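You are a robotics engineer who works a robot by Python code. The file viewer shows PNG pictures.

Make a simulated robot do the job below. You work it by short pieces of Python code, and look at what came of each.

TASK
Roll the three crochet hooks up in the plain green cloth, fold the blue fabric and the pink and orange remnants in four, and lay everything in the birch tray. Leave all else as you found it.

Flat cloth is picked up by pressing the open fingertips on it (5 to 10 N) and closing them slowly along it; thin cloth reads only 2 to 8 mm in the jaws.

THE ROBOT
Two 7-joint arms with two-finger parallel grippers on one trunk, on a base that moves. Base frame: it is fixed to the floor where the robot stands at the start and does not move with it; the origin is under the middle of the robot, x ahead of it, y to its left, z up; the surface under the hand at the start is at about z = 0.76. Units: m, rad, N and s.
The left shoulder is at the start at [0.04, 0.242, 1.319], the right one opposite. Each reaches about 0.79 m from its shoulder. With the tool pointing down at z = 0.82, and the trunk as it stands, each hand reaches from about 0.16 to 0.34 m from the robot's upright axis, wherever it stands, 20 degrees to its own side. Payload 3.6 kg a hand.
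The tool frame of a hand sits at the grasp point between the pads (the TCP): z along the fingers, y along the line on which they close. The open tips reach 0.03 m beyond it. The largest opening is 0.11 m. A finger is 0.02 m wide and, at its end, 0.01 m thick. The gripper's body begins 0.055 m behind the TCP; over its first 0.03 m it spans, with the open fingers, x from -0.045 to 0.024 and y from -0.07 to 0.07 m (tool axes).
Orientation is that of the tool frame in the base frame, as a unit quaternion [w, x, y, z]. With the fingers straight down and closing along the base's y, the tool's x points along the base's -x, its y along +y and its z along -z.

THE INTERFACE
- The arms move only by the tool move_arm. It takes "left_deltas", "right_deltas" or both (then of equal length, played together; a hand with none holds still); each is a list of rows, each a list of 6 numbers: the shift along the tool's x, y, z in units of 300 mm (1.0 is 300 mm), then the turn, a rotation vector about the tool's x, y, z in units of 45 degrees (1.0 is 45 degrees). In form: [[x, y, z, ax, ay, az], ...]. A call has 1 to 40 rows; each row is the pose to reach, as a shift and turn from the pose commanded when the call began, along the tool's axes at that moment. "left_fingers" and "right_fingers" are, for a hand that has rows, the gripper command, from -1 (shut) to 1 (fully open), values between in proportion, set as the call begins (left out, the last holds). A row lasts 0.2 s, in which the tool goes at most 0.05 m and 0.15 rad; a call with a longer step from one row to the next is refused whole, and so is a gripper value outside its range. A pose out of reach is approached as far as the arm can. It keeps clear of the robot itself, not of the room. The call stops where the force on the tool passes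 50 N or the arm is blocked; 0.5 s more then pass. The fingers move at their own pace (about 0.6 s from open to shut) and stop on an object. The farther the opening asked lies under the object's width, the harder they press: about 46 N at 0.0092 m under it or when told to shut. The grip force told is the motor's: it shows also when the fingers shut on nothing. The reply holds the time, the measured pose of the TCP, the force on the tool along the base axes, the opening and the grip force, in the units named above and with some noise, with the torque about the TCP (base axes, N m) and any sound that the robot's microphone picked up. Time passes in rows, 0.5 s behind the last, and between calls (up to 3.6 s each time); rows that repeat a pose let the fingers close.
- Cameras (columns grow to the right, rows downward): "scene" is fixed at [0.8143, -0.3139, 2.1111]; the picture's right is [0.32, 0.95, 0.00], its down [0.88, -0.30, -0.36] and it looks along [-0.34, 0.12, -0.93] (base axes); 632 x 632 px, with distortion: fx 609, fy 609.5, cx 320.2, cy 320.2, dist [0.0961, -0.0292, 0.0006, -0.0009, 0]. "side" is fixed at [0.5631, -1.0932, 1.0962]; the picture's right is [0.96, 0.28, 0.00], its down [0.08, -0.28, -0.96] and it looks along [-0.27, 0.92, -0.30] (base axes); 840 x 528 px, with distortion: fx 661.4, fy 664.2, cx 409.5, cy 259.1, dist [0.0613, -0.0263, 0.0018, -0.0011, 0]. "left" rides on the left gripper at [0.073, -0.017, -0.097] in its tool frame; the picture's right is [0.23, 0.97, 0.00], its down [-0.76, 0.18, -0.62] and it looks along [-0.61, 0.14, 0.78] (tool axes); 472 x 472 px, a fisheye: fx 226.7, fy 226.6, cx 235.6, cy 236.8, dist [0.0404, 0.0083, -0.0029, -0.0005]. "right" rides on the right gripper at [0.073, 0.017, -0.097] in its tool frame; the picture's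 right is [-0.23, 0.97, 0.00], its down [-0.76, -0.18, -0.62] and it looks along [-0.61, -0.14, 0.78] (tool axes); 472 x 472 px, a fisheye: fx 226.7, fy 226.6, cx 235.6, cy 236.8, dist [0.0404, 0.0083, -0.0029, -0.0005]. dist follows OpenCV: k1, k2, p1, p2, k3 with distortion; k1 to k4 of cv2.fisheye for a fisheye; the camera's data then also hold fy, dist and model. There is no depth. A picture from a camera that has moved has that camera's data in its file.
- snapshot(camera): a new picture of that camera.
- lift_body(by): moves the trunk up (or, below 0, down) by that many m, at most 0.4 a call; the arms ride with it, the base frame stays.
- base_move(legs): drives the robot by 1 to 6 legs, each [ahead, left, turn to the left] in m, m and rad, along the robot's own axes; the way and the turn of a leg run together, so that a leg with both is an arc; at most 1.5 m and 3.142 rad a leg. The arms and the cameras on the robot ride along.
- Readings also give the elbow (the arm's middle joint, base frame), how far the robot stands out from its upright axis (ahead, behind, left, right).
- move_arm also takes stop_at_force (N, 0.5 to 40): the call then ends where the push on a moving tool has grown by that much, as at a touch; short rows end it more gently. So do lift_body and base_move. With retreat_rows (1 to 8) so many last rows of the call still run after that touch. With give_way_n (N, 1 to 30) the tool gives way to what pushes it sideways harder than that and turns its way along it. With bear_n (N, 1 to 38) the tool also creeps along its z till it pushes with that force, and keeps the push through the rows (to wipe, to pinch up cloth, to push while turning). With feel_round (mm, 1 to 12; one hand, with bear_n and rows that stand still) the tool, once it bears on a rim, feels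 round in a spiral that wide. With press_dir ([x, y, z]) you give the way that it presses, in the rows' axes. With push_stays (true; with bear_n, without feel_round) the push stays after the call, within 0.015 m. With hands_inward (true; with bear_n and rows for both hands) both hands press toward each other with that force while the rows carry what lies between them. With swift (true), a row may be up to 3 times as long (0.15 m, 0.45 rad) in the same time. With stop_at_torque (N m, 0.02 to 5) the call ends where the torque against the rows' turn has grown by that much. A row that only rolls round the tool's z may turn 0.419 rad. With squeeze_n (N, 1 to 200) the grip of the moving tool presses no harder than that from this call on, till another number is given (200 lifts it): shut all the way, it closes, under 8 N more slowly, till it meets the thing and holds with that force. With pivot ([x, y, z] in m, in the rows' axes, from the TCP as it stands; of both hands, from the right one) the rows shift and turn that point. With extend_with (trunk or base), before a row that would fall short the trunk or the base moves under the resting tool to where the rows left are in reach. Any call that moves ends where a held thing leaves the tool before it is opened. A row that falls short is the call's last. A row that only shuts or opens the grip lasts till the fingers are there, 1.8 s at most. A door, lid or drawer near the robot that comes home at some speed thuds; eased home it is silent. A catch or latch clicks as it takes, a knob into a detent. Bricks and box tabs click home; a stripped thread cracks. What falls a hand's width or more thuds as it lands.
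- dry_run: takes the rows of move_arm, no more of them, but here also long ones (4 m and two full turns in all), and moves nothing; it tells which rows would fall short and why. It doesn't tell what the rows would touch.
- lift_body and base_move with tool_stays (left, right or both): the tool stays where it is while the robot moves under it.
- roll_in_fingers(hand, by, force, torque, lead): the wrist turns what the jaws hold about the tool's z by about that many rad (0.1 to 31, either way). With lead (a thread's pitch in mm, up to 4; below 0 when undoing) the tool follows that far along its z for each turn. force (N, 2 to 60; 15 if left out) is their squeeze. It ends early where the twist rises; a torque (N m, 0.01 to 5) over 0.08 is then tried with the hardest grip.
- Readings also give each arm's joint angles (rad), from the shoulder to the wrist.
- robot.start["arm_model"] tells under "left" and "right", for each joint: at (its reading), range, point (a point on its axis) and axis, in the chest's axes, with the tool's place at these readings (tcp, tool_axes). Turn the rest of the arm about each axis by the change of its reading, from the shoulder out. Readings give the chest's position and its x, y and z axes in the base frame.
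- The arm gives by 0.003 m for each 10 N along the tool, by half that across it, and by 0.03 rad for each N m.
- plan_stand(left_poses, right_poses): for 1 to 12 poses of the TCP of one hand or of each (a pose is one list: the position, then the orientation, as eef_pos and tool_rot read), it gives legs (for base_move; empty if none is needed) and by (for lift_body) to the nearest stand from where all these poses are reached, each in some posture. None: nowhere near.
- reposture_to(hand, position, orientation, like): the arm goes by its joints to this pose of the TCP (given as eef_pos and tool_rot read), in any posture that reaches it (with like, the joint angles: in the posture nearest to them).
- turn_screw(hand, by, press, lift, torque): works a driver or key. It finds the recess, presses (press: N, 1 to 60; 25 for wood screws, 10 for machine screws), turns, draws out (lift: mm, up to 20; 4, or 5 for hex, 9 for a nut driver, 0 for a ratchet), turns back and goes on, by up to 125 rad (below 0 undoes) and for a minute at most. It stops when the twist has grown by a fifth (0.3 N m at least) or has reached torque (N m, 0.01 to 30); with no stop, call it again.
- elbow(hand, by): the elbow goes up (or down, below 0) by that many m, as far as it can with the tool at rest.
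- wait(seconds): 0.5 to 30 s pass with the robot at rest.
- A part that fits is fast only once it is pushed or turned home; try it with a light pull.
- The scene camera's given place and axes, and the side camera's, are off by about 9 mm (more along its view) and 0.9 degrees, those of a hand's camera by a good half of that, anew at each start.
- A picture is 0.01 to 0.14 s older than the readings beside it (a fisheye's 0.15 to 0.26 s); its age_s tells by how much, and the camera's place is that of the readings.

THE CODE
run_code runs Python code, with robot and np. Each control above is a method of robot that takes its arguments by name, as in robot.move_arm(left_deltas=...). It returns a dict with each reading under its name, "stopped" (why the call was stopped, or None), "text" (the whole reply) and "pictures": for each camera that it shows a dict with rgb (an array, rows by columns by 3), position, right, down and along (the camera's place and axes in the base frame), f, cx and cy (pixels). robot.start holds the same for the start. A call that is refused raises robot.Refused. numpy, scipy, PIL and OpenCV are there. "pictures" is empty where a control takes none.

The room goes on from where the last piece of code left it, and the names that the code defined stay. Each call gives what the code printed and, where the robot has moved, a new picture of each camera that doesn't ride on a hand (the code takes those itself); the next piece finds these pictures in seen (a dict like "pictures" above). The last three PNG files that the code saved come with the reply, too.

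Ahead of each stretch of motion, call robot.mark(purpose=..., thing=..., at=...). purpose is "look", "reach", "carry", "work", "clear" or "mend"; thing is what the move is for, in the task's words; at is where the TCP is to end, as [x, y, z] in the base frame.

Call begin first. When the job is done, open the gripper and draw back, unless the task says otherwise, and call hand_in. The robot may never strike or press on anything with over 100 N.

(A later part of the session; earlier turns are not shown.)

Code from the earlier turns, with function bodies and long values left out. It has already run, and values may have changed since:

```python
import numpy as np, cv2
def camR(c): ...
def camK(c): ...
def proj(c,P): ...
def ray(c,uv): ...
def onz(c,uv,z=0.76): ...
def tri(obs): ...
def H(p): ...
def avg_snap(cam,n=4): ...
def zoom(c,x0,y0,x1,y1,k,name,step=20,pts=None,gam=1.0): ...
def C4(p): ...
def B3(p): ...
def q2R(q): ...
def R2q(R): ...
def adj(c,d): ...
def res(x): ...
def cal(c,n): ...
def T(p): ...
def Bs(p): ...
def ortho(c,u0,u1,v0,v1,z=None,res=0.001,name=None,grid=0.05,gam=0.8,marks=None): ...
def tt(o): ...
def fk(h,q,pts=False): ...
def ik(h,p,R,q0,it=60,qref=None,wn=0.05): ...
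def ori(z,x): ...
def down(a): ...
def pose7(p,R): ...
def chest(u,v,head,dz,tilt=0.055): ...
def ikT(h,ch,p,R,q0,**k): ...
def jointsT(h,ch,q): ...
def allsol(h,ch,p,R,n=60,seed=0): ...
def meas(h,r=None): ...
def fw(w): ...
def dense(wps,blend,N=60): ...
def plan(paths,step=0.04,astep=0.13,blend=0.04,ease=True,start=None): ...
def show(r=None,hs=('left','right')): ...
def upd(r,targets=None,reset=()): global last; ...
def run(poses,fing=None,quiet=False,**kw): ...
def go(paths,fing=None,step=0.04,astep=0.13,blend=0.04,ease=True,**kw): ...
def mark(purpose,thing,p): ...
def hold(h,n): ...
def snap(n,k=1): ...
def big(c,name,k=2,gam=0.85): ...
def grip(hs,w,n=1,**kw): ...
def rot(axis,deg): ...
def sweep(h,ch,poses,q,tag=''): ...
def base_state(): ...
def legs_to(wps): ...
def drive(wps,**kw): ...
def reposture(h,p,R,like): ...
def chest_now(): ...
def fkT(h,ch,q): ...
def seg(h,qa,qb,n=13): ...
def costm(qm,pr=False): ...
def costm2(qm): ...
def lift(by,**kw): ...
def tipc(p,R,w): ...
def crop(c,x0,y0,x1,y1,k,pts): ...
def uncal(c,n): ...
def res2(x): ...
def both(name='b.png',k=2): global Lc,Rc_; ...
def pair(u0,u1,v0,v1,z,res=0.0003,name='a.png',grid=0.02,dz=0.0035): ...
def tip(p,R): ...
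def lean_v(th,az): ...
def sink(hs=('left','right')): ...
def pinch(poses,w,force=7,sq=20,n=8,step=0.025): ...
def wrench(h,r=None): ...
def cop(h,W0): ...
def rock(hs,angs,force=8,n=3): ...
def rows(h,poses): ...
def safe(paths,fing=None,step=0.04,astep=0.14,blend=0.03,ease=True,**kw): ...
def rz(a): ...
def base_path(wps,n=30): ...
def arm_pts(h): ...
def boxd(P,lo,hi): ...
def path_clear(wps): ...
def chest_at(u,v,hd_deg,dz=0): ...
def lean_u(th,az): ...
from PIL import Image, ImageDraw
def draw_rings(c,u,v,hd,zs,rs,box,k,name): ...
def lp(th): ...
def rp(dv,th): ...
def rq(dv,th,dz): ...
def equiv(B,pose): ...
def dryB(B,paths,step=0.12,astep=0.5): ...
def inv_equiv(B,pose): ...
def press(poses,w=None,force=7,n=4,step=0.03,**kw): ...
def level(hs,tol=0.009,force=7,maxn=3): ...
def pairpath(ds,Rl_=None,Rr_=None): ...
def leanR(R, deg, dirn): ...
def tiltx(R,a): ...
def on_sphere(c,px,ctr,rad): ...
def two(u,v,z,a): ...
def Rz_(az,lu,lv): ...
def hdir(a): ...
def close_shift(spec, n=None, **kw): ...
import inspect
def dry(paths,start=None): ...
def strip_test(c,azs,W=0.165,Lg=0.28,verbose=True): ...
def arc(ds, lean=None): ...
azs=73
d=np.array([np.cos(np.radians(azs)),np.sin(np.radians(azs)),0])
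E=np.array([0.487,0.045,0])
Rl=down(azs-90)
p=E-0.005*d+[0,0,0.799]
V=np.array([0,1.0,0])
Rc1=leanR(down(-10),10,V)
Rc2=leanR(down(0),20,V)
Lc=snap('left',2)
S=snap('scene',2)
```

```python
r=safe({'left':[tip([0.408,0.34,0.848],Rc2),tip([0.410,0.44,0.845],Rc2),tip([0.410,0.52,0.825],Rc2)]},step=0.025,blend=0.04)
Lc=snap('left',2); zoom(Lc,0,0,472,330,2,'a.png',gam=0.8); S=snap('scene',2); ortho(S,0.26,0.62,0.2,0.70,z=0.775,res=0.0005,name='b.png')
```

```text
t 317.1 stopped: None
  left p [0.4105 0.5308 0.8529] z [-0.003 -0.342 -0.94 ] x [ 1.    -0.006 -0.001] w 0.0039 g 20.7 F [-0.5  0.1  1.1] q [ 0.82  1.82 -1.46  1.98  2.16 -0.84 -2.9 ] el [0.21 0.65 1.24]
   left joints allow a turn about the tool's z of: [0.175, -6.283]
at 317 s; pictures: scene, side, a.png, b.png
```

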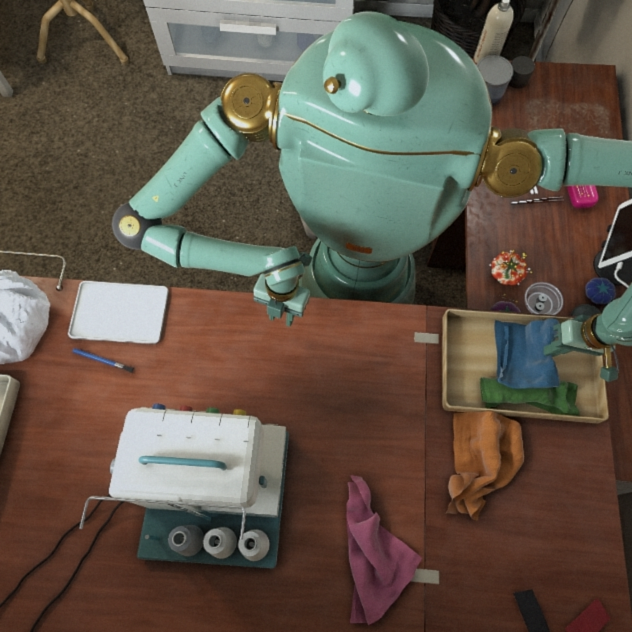

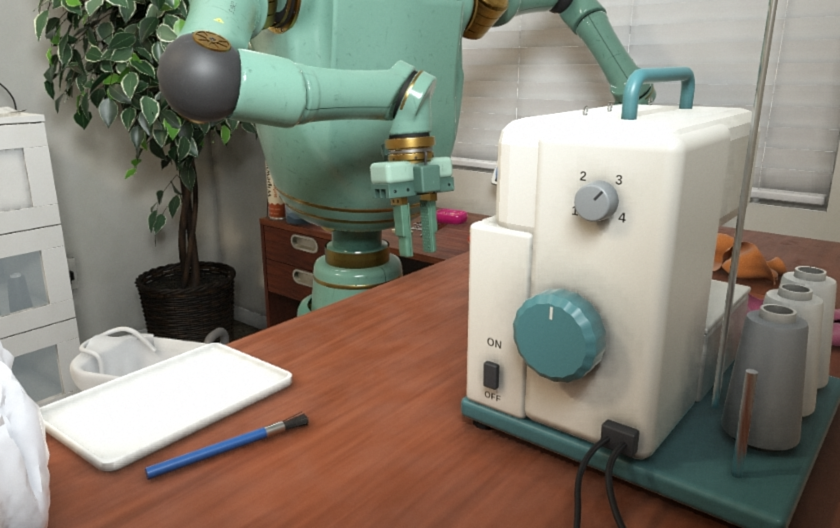

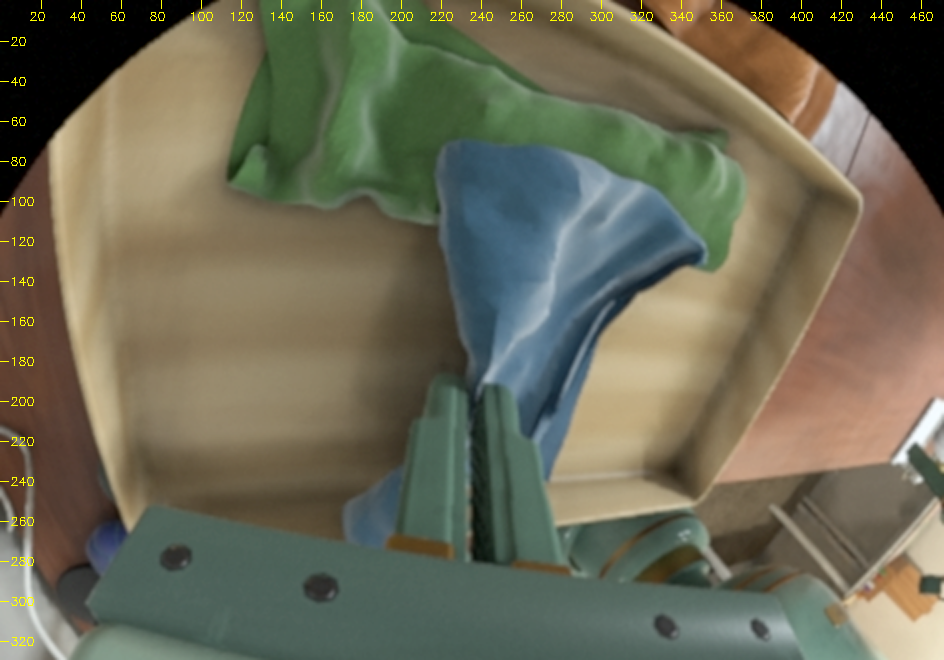

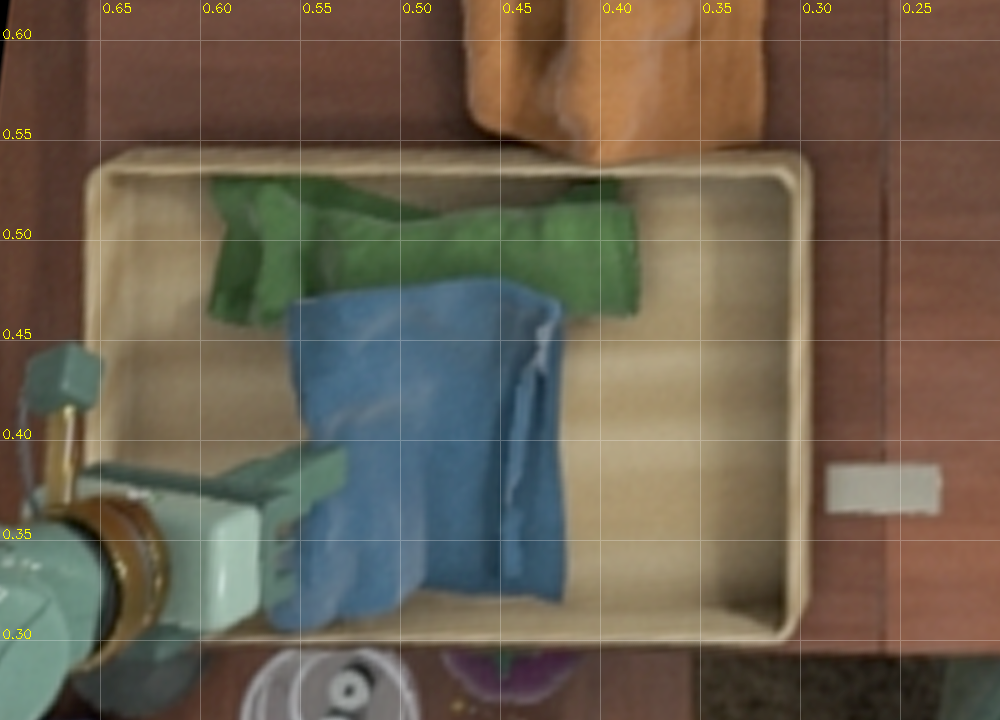

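```python
Re=leanR(down(3),4,V)
pth={'left':[tip([0.411,0.555,0.803],leanR(down(2),11,V)),tip([0.411,0.577,0.781],Re)]}
print(dry({'left':pth['left']+[tip([0.411,0.605,0.784],Re),tip([0.411,0.60,0.85],Re)]}))
r=safe(pth,step=0.018,blend=0.02)
Lc=snap('left',2); zoom(Lc,0,0,472,330,2,'a.png',gam=0.8); S=snap('scene',2); ortho(S,0.26,0.62,0.2,0.70,z=0.775,res=0.0005,name='b.png')
```

```text
every row is in reach
t 318.6 stopped: None
  left p [0.4118 0.5789 0.8103] z [-0.001 -0.068 -0.998] x [ 0.999  0.054 -0.005] w 0.0039 g 21.0 F [-0.5 -0.   0.2] q [ 0.72  1.74 -1.44  1.92  1.7  -0.81 -2.5 ] el [0.23 0.65 1.22]
   left joints allow a turn about the tool's z of: [0.524, -5.411]
at 319 s; pictures: scene, side, a.png, b.png
```

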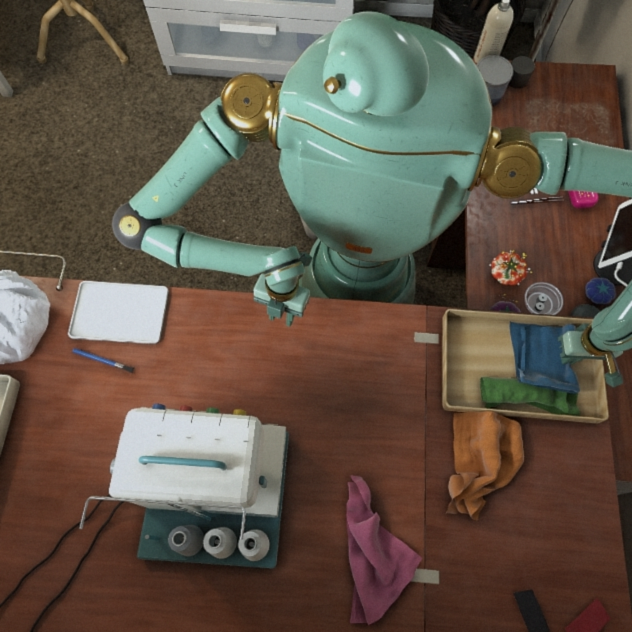

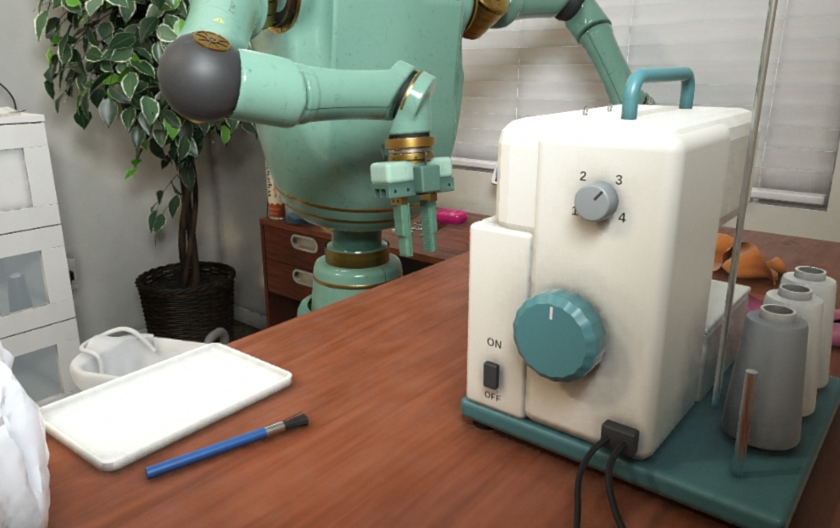

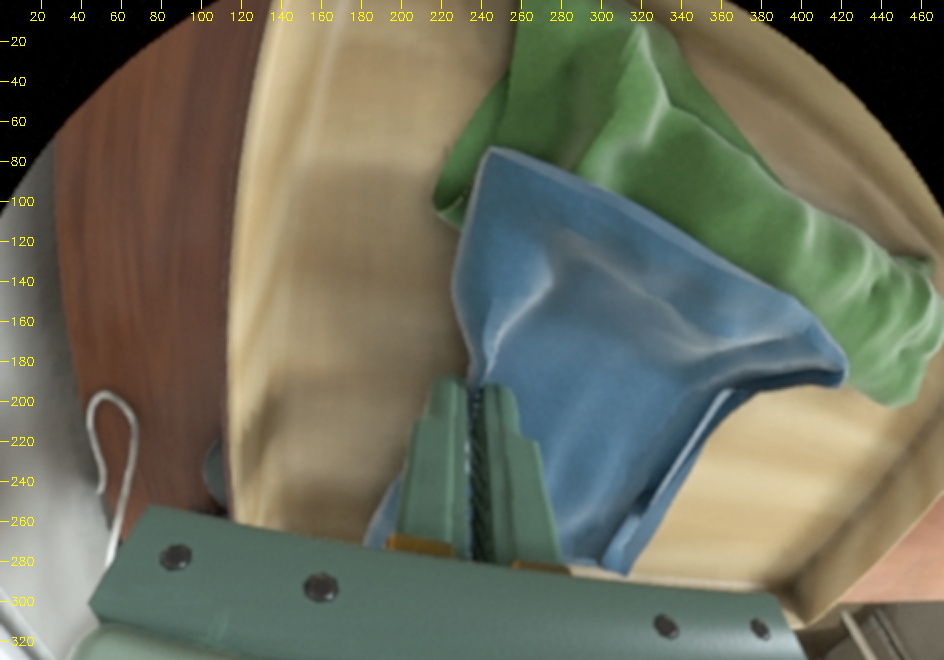

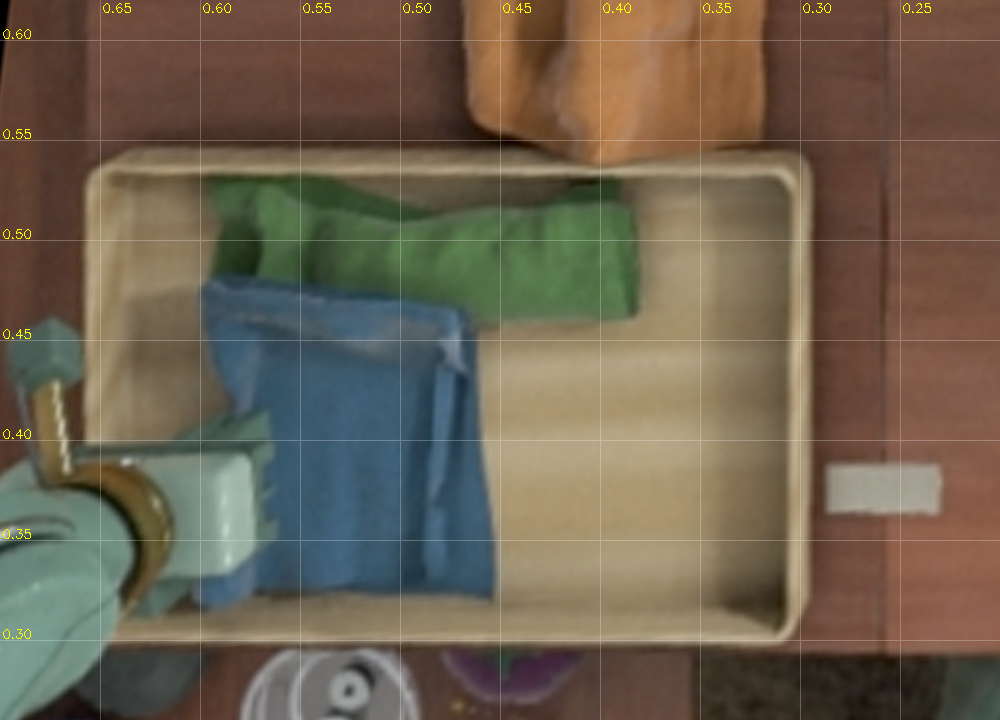

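```python
print(T(onz(Lc,(122,190),0.808)),T(onz(Lc,(160,60),0.77)))
mark('clear','blue fabric',[0.43,0.58,0.89])
r=safe({'left':[tip([0.411,0.582,0.781],Re),tip([0.411,0.590,0.782],Re),tip([0.411,0.602,0.785],Re),tip([0.411,0.603,0.81],Re),tip([0.43,0.58,0.86],Re)]},{'left':0.022},step=0.011,blend=0.008)
Lc=snap('left',2); zoom(Lc,0,0,472,330,2,'a.png',gam=0.8); S=snap('scene',3); ortho(S,0.26,1.02,0.0,0.70,z=0.775,res=0.0007,name='b.png')
```

```text
[[0.4234 0.6403 0.808 ]] [[0.4872 0.6385 0.77  ]]
t 321.2 stopped: None
  left p [0.4302 0.5817 0.8894] z [-0.003 -0.068 -0.998] x [ 0.998  0.054 -0.007] w 0.0219 g 0.1 F [-0.3  0.2  0.1] q [ 0.81  1.88 -1.3   2.    1.91 -1.06 -2.5 ] el [0.2  0.65 1.25]
   left joints allow a turn about the tool's z of: [0.524, -6.283]
at 321 s; pictures: scene, side, a.png, b.png
```

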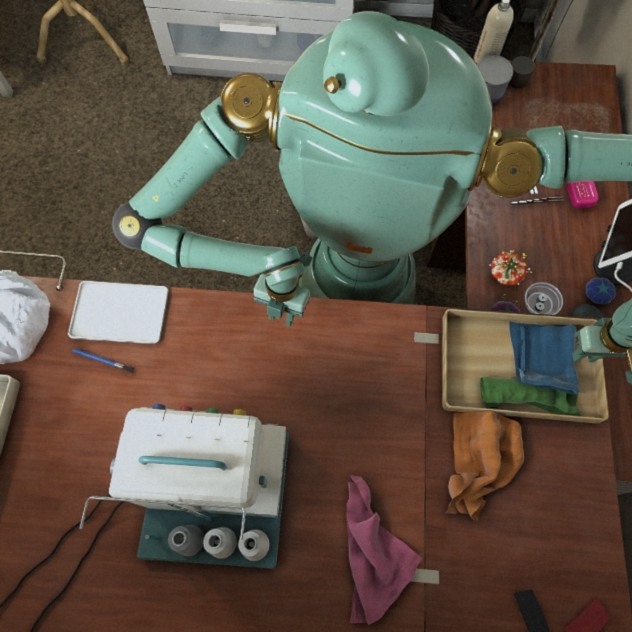

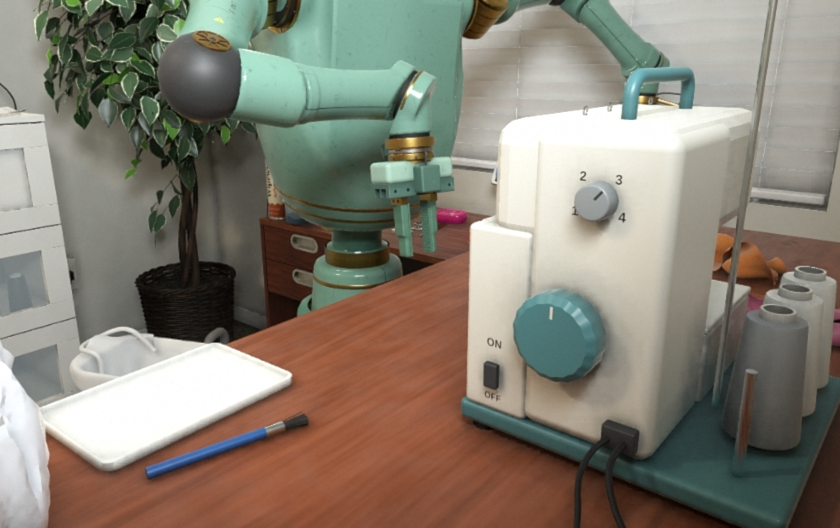

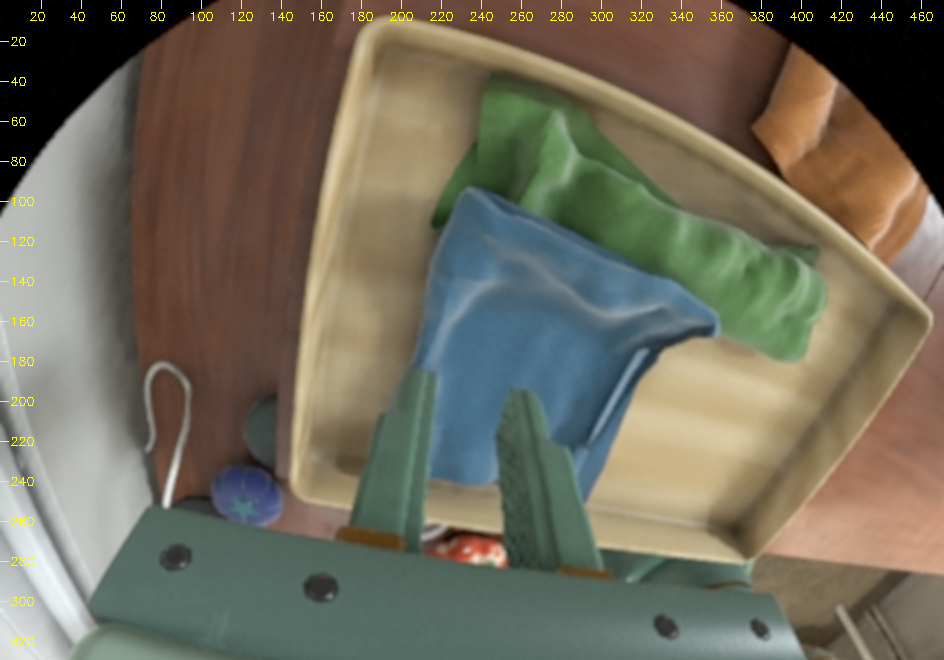

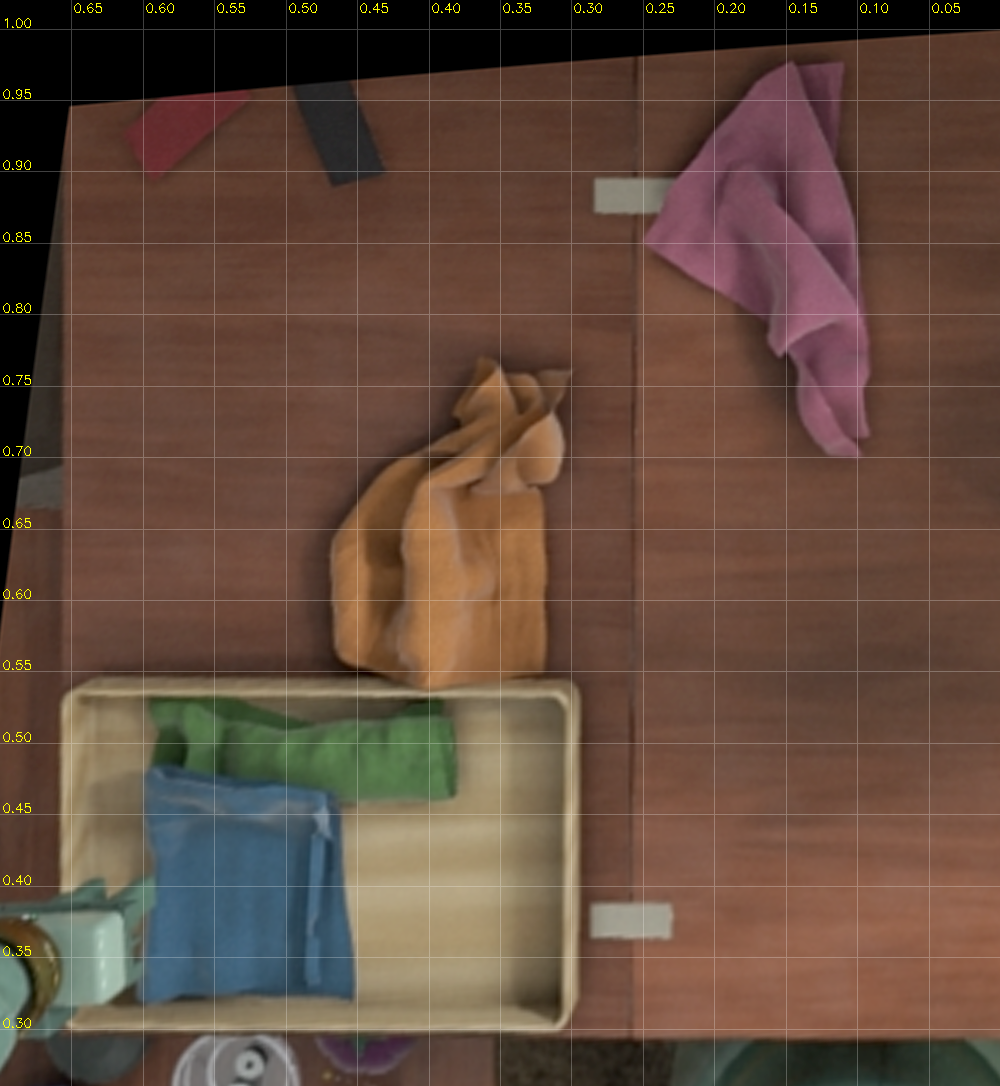

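```python
S=snap('scene',12)
def sharp(im,a=1.2,s=5):
    g=cv2.GaussianBlur(im,(0,0),s); return np.clip(im.astype(float)*(1+a)-a*g,0,255).astype(np.uint8)
a=ortho(S,0.68,1.0,0.06,0.28,z=0.775,res=0.00033,grid=0.02,gam=0.7); b=ortho(S,0.52,0.84,0.27,0.49,z=0.775,res=0.00033,grid=0.02,gam=0.7)
Image.fromarray(np.hstack([sharp(b),sharp(a)])).save('a.png')
Sd=snap('side',6); zoom(Sd,700,215,840,350,7,'b.png',gam=0.8)
```

```text
at 321 s; pictures: a.png, b.png
```

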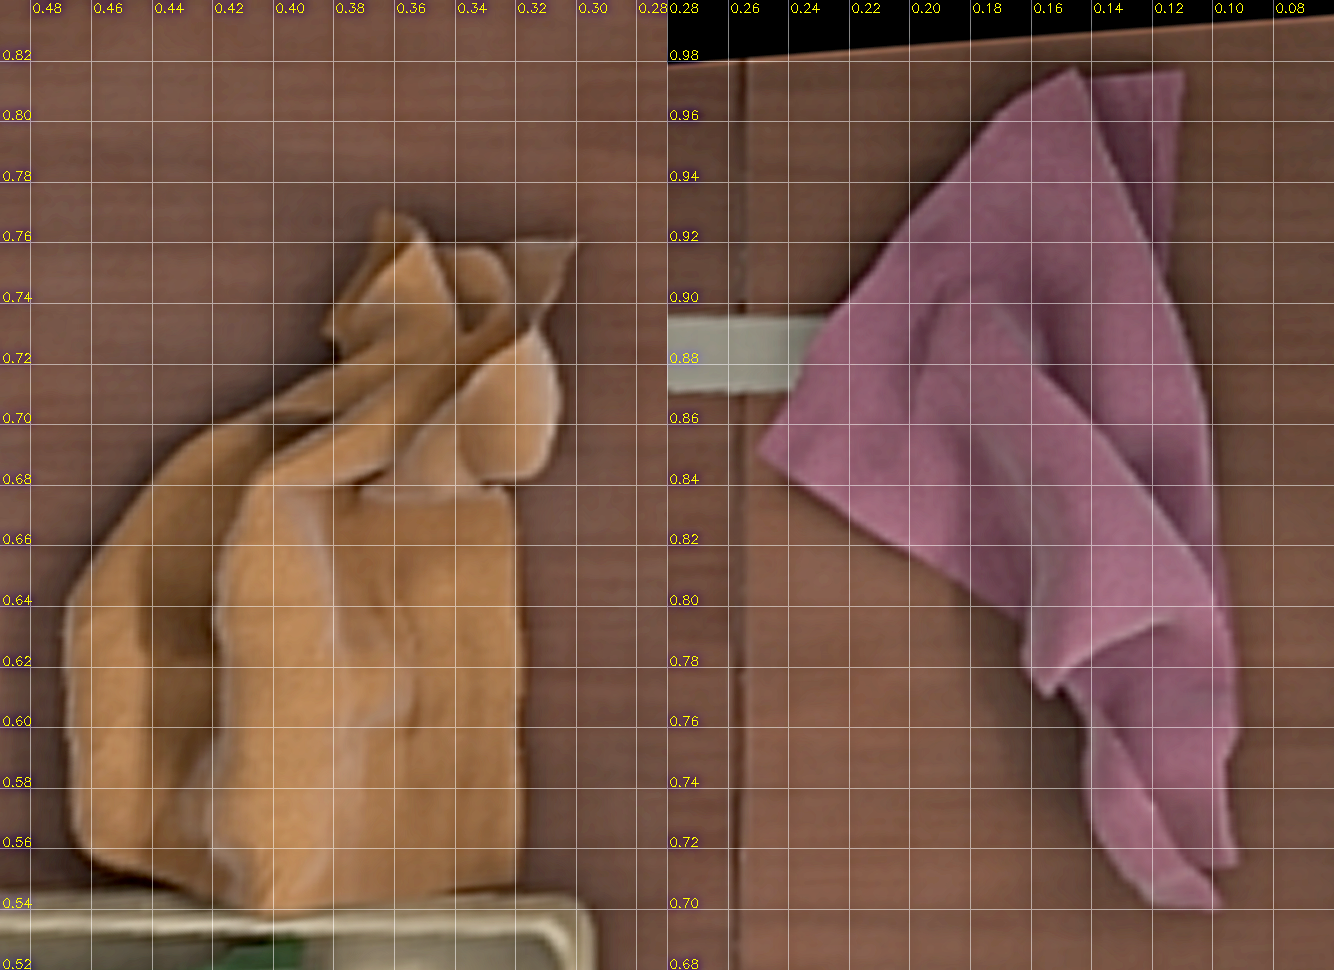

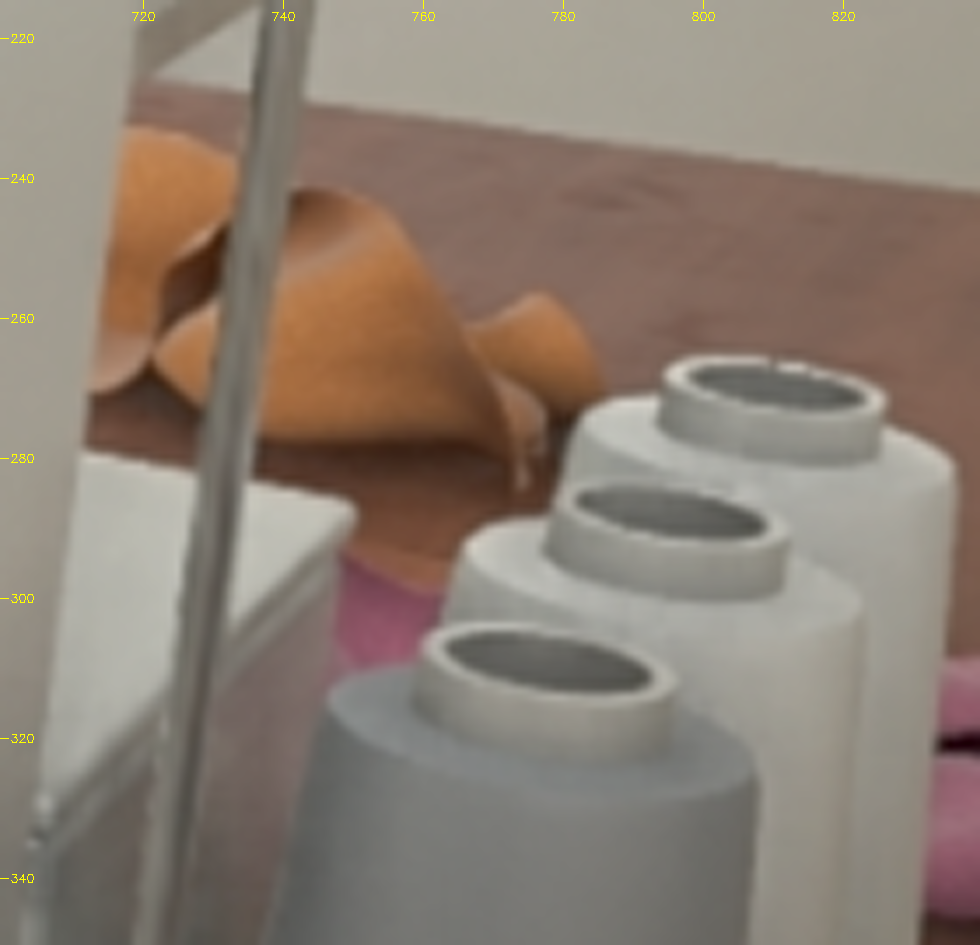

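```python
U=np.array([1.0,0,0])
Rh=leanR(down(-10),25,[-1,0.35])
mark('reach','pink remnant',tip([0.685,0.115,0.845],Rh)[0])
r=safe({'left':[tip([0.55,0.38,0.88],leanR(down(-3),10,[-1,0.35])),tip([0.685,0.115,0.845],Rh)]},{'left':0.035},step=0.045,blend=0.08)
Lc=snap('left',4); zoom(Lc,80,0,400,300,4,'a.png',gam=0.8); ortho(Lc,0.66,0.90,0.04,0.26,z=0.775,res=0.0003,grid=0.02,name='b.png')
```

```text
t 324.4 stopped: None
  left p [0.6733 0.119  0.8733] z [ 0.397 -0.142 -0.907] x [ 0.899 -0.141  0.416] w 0.0347 g 0.0 F [-0.7 -0.3  0.4] q [ 1.13  0.43 -1.2   1.51  1.19 -1.59 -1.68] el [0.45 0.4  1.04]
   left joints allow a turn about the tool's z of: [1.396, -5.236]
at 324 s; pictures: scene, side, a.png, b.png
```

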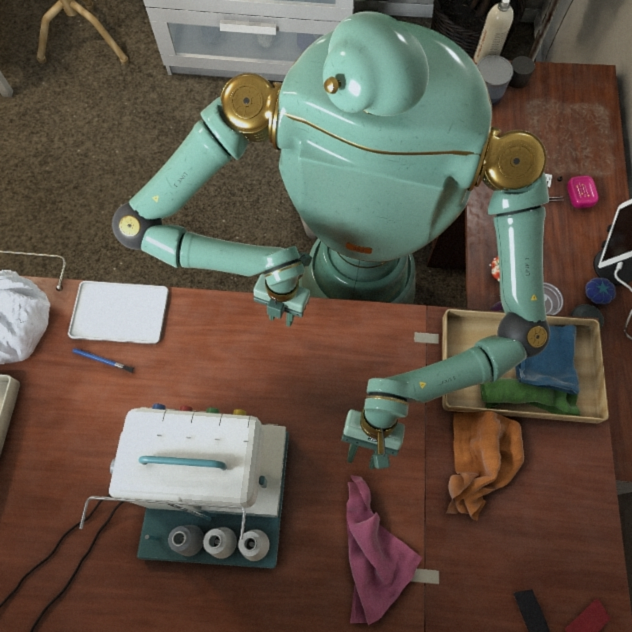

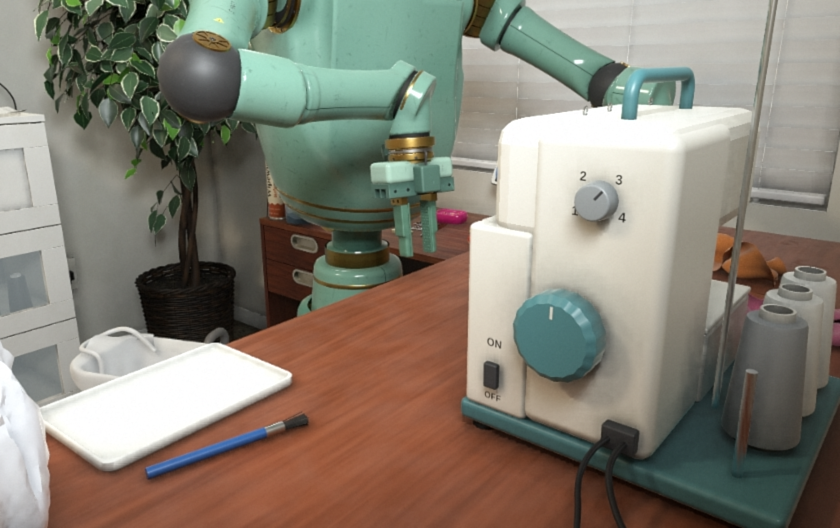

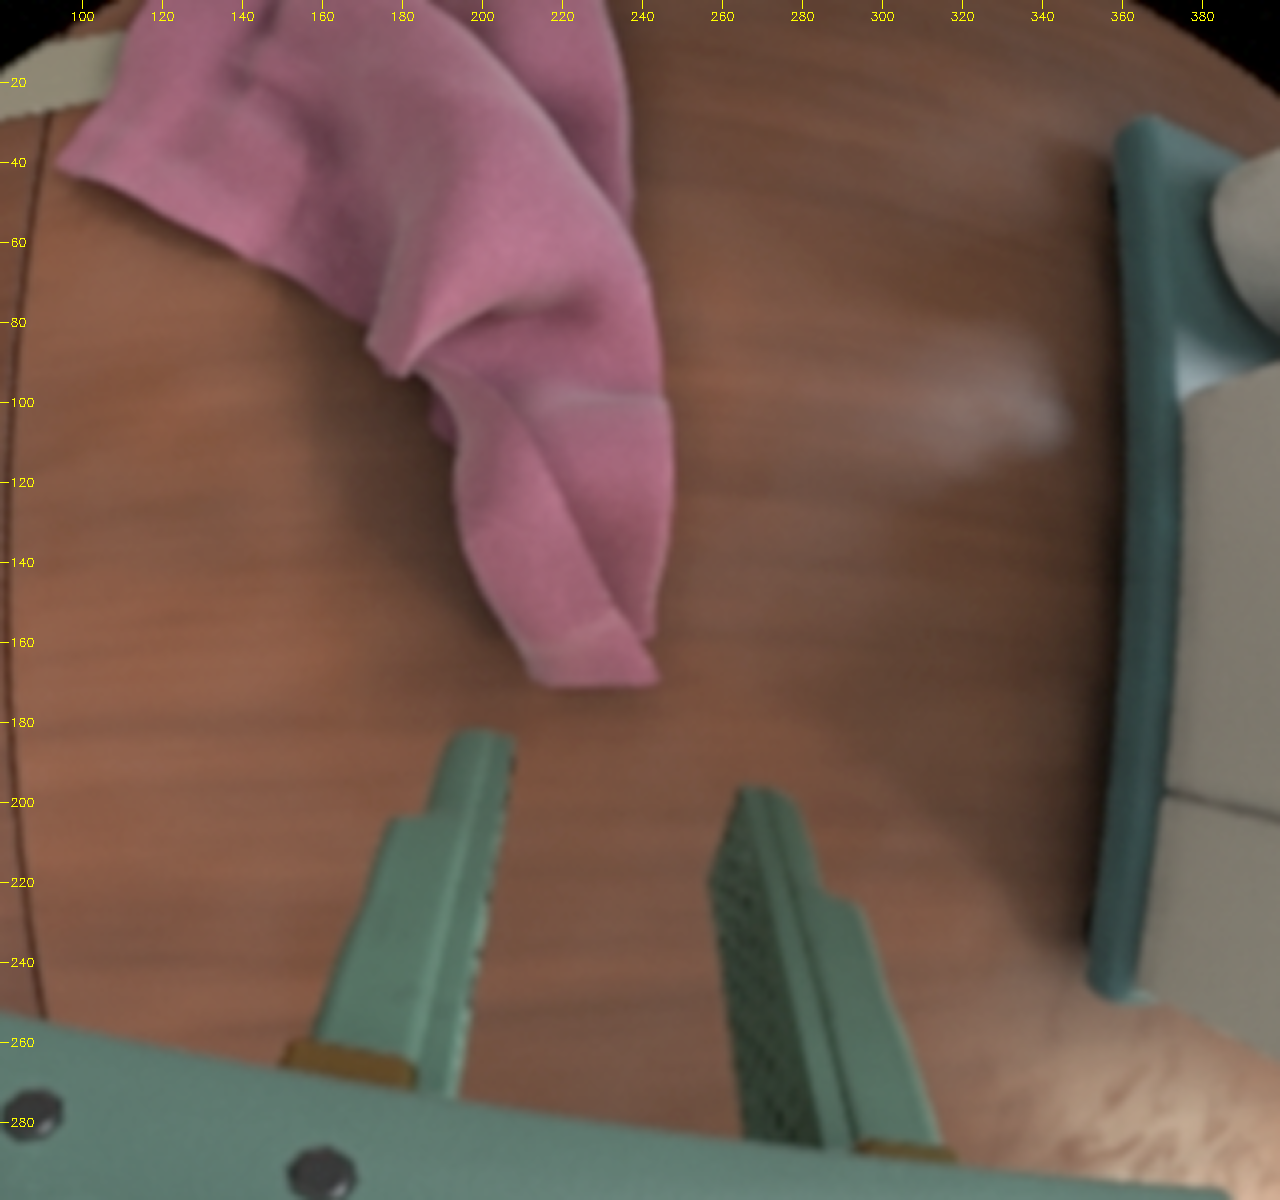

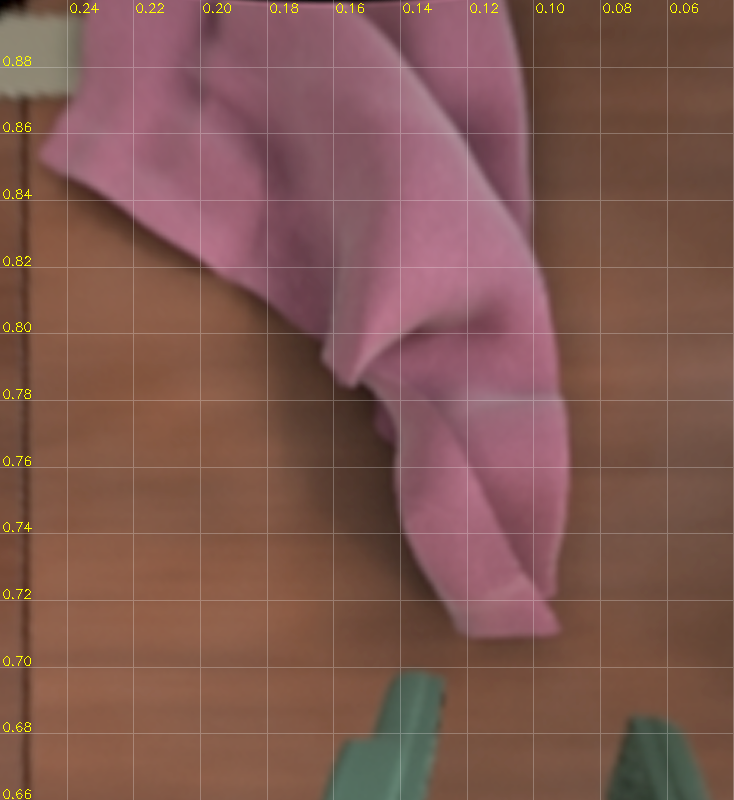

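```python
L1=Lc
Rh=leanR(down(-15),21,[-1,0.27])
r=safe({'left':[tip([0.705,0.100,0.802],Rh)]},{'left':0.035},step=0.03)
Lc=snap('left',4); zoom(Lc,140,60,340,260,6,'a.png',gam=0.8); ortho(Lc,0.66,0.84,0.04,0.20,z=0.775,res=0.0002,grid=0.02,name='b.png')
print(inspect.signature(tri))
```

```text
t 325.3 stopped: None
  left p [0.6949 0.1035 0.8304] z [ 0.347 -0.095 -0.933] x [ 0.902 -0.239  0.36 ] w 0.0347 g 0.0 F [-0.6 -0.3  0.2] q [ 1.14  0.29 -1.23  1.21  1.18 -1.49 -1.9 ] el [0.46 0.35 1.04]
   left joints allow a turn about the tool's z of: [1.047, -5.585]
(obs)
at 325 s; pictures: scene, side, a.png, b.png
```

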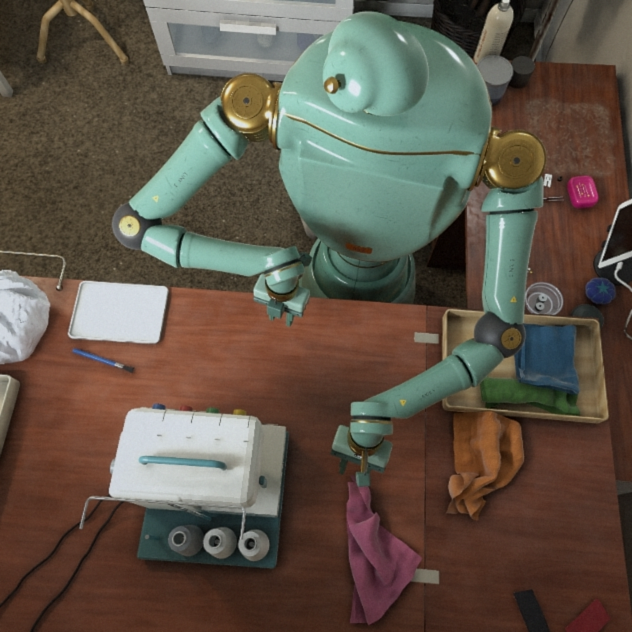

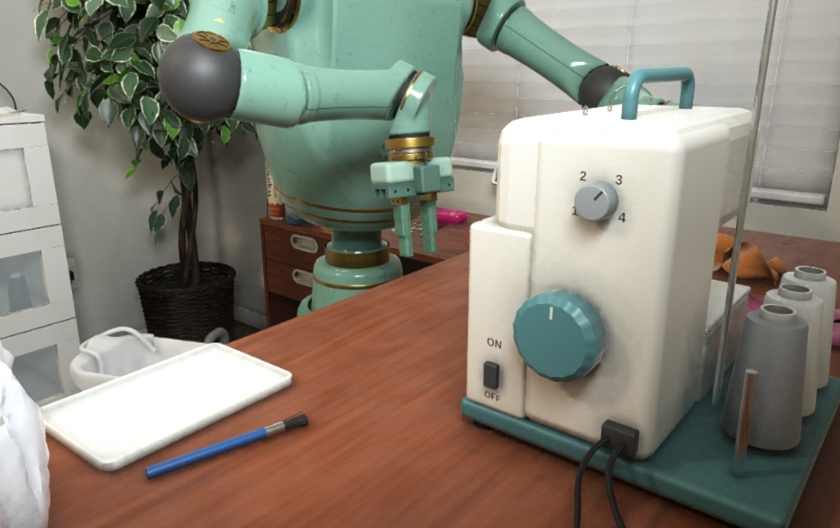

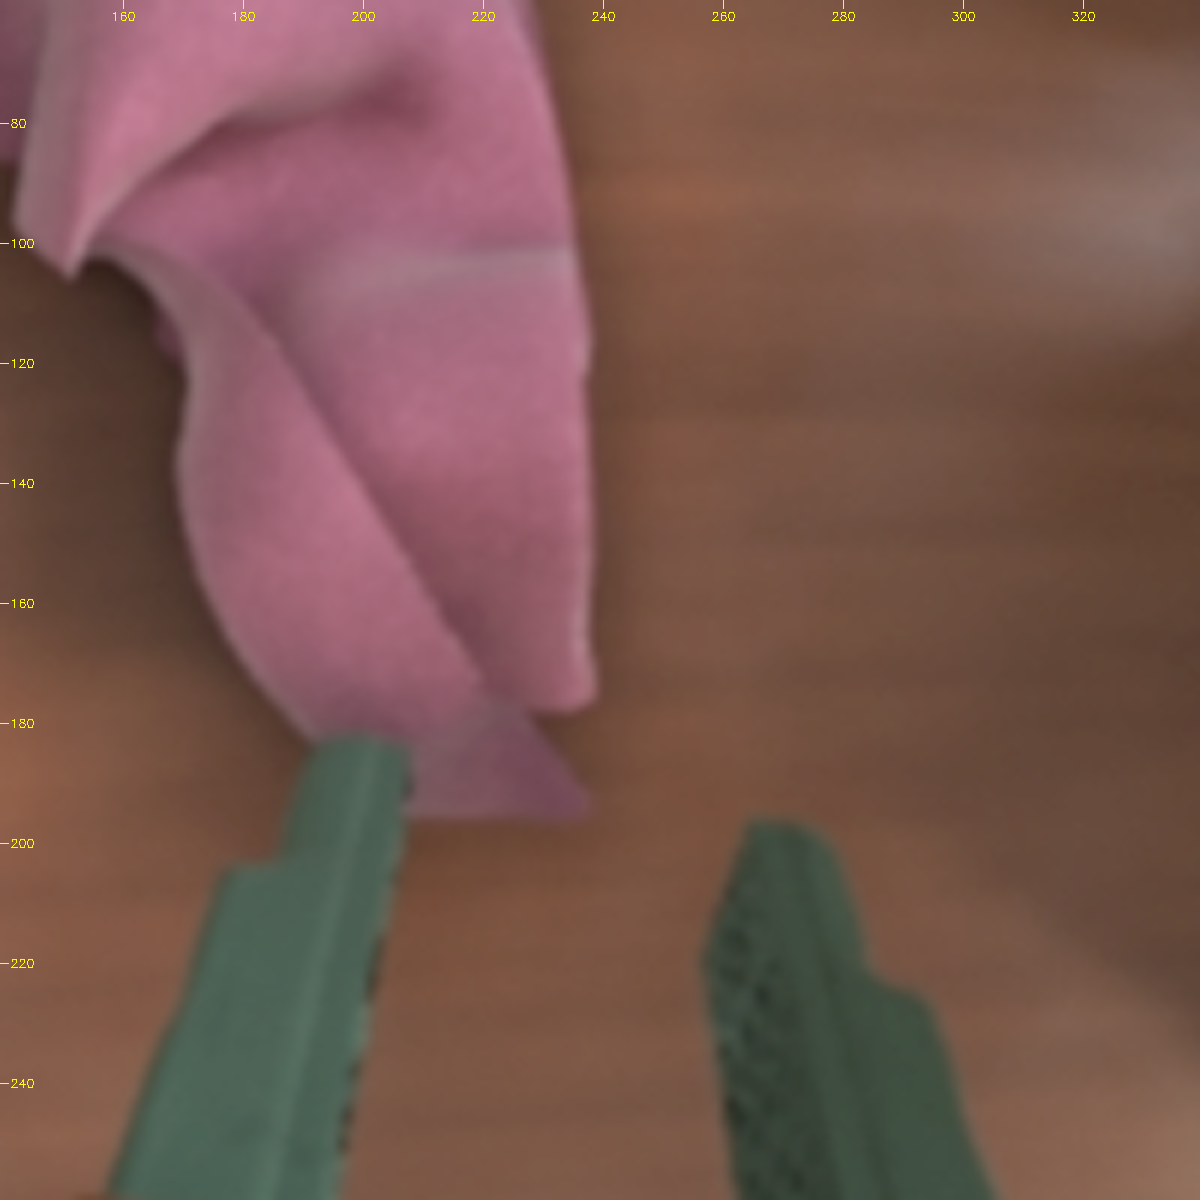

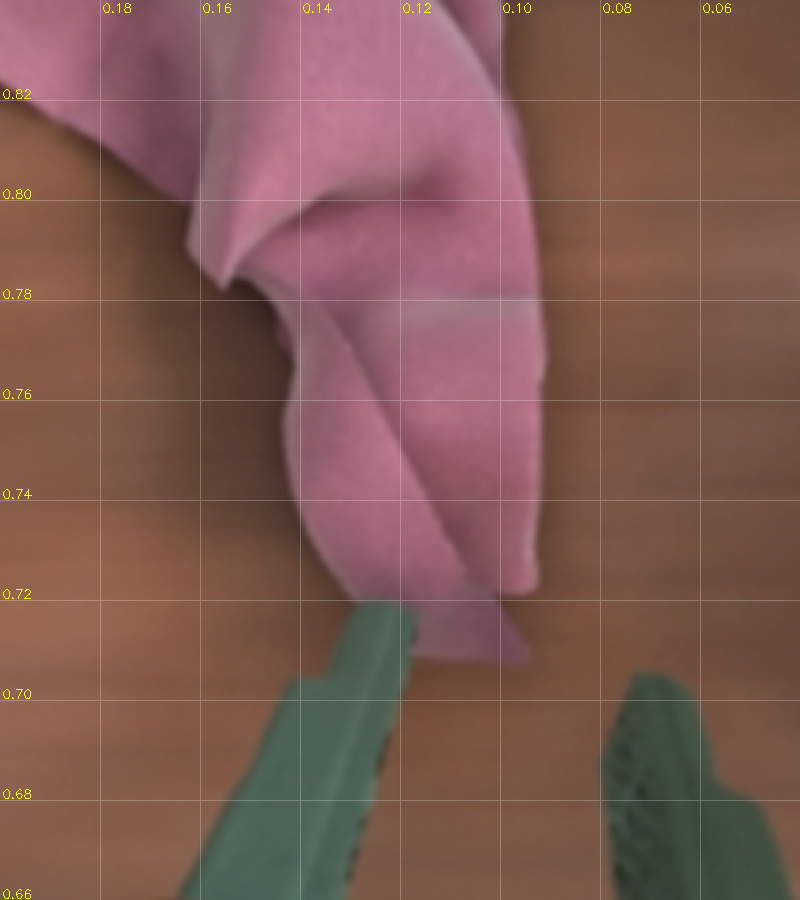

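```python
for nm,a,b in [('D',(244,169.5),(238.3,194.8)),('loop',(242.5,158.5),(238.5,176.5)),('peak',(180,93.5),(151.5,106)),('bump',(187,107),(165.5,116))]:
    o=tri([(L1,a),(Lc,b)]); print(nm,o if not isinstance(o,tuple) else (T(o[0]),o[1:]), T(o) if not isinstance(o,tuple) else '')
print(T(L1['position']),T(Lc['position']))
```

```text
D (array([0.7102, 0.0955, 0.7909]), ([array([0.3, 0.2]), array([-0.4, -0.2])],)) 
loop (array([0.722 , 0.0925, 0.7685]), ([array([0.3, 0.2]), array([-0.4, -0.2])],)) 
peak (array([0.7805, 0.1537, 0.783 ]), ([array([0.4, 0.9]), array([-0.6, -1. ])],)) 
bump (array([0.777 , 0.1485, 0.7558]), ([array([-0.1, -0.3]), array([0.2, 0.3])],)) 
[0.703  0.1389 0.9926] [0.7311 0.111  0.9494]
at 325 s; pictures: none, as the robot has not moved
```

```python
mark('reach','pink remnant',tip([0.716,0.108,0.774],Rh)[0])
r=safe({'left':[tip([0.714,0.108,0.795],Rh),tip([0.716,0.108,0.774],Rh)]},{'left':0.046},step=0.012,blend=0.008)
L2=snap('left',2)
if r is not None:
    r=close_shift({'left':(0.012*np.array([0.26,0.966,0]),0.046)},squeeze_n=20)
Lc=snap('left',2)
zoom(L2,140,60,340,260,4,'a.png',gam=0.8); zoom(Lc,140,60,340,260,4,'b.png',gam=0.8)
```

```text
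t 326.5 stopped: None
  left p [0.7064 0.1111 0.8017] z [ 0.347 -0.093 -0.933] x [ 0.901 -0.242  0.359] w 0.0458 g 0.1 F [-0.7 -0.3 -0.1] q [ 1.12  0.26 -1.24  1.09  1.13 -1.37 -2.  ] el [0.45 0.34 1.03]
   left joints allow a turn about the tool's z of: [1.047, -5.585]
t 331.5 stopped: None
  left p [0.7088 0.1223 0.8019] z [ 0.343 -0.094 -0.935] x [ 0.903 -0.242  0.356] w 0.0016 g 19.6 F [-1.  -0.3  1.1] q [ 1.12  0.28 -1.23  1.1   1.14 -1.37 -2.02] el [0.45 0.35 1.03]
   left joints allow a turn about the tool's z of: [1.047, -5.76]
at 332 s; pictures: scene, side, a.png, b.png
```

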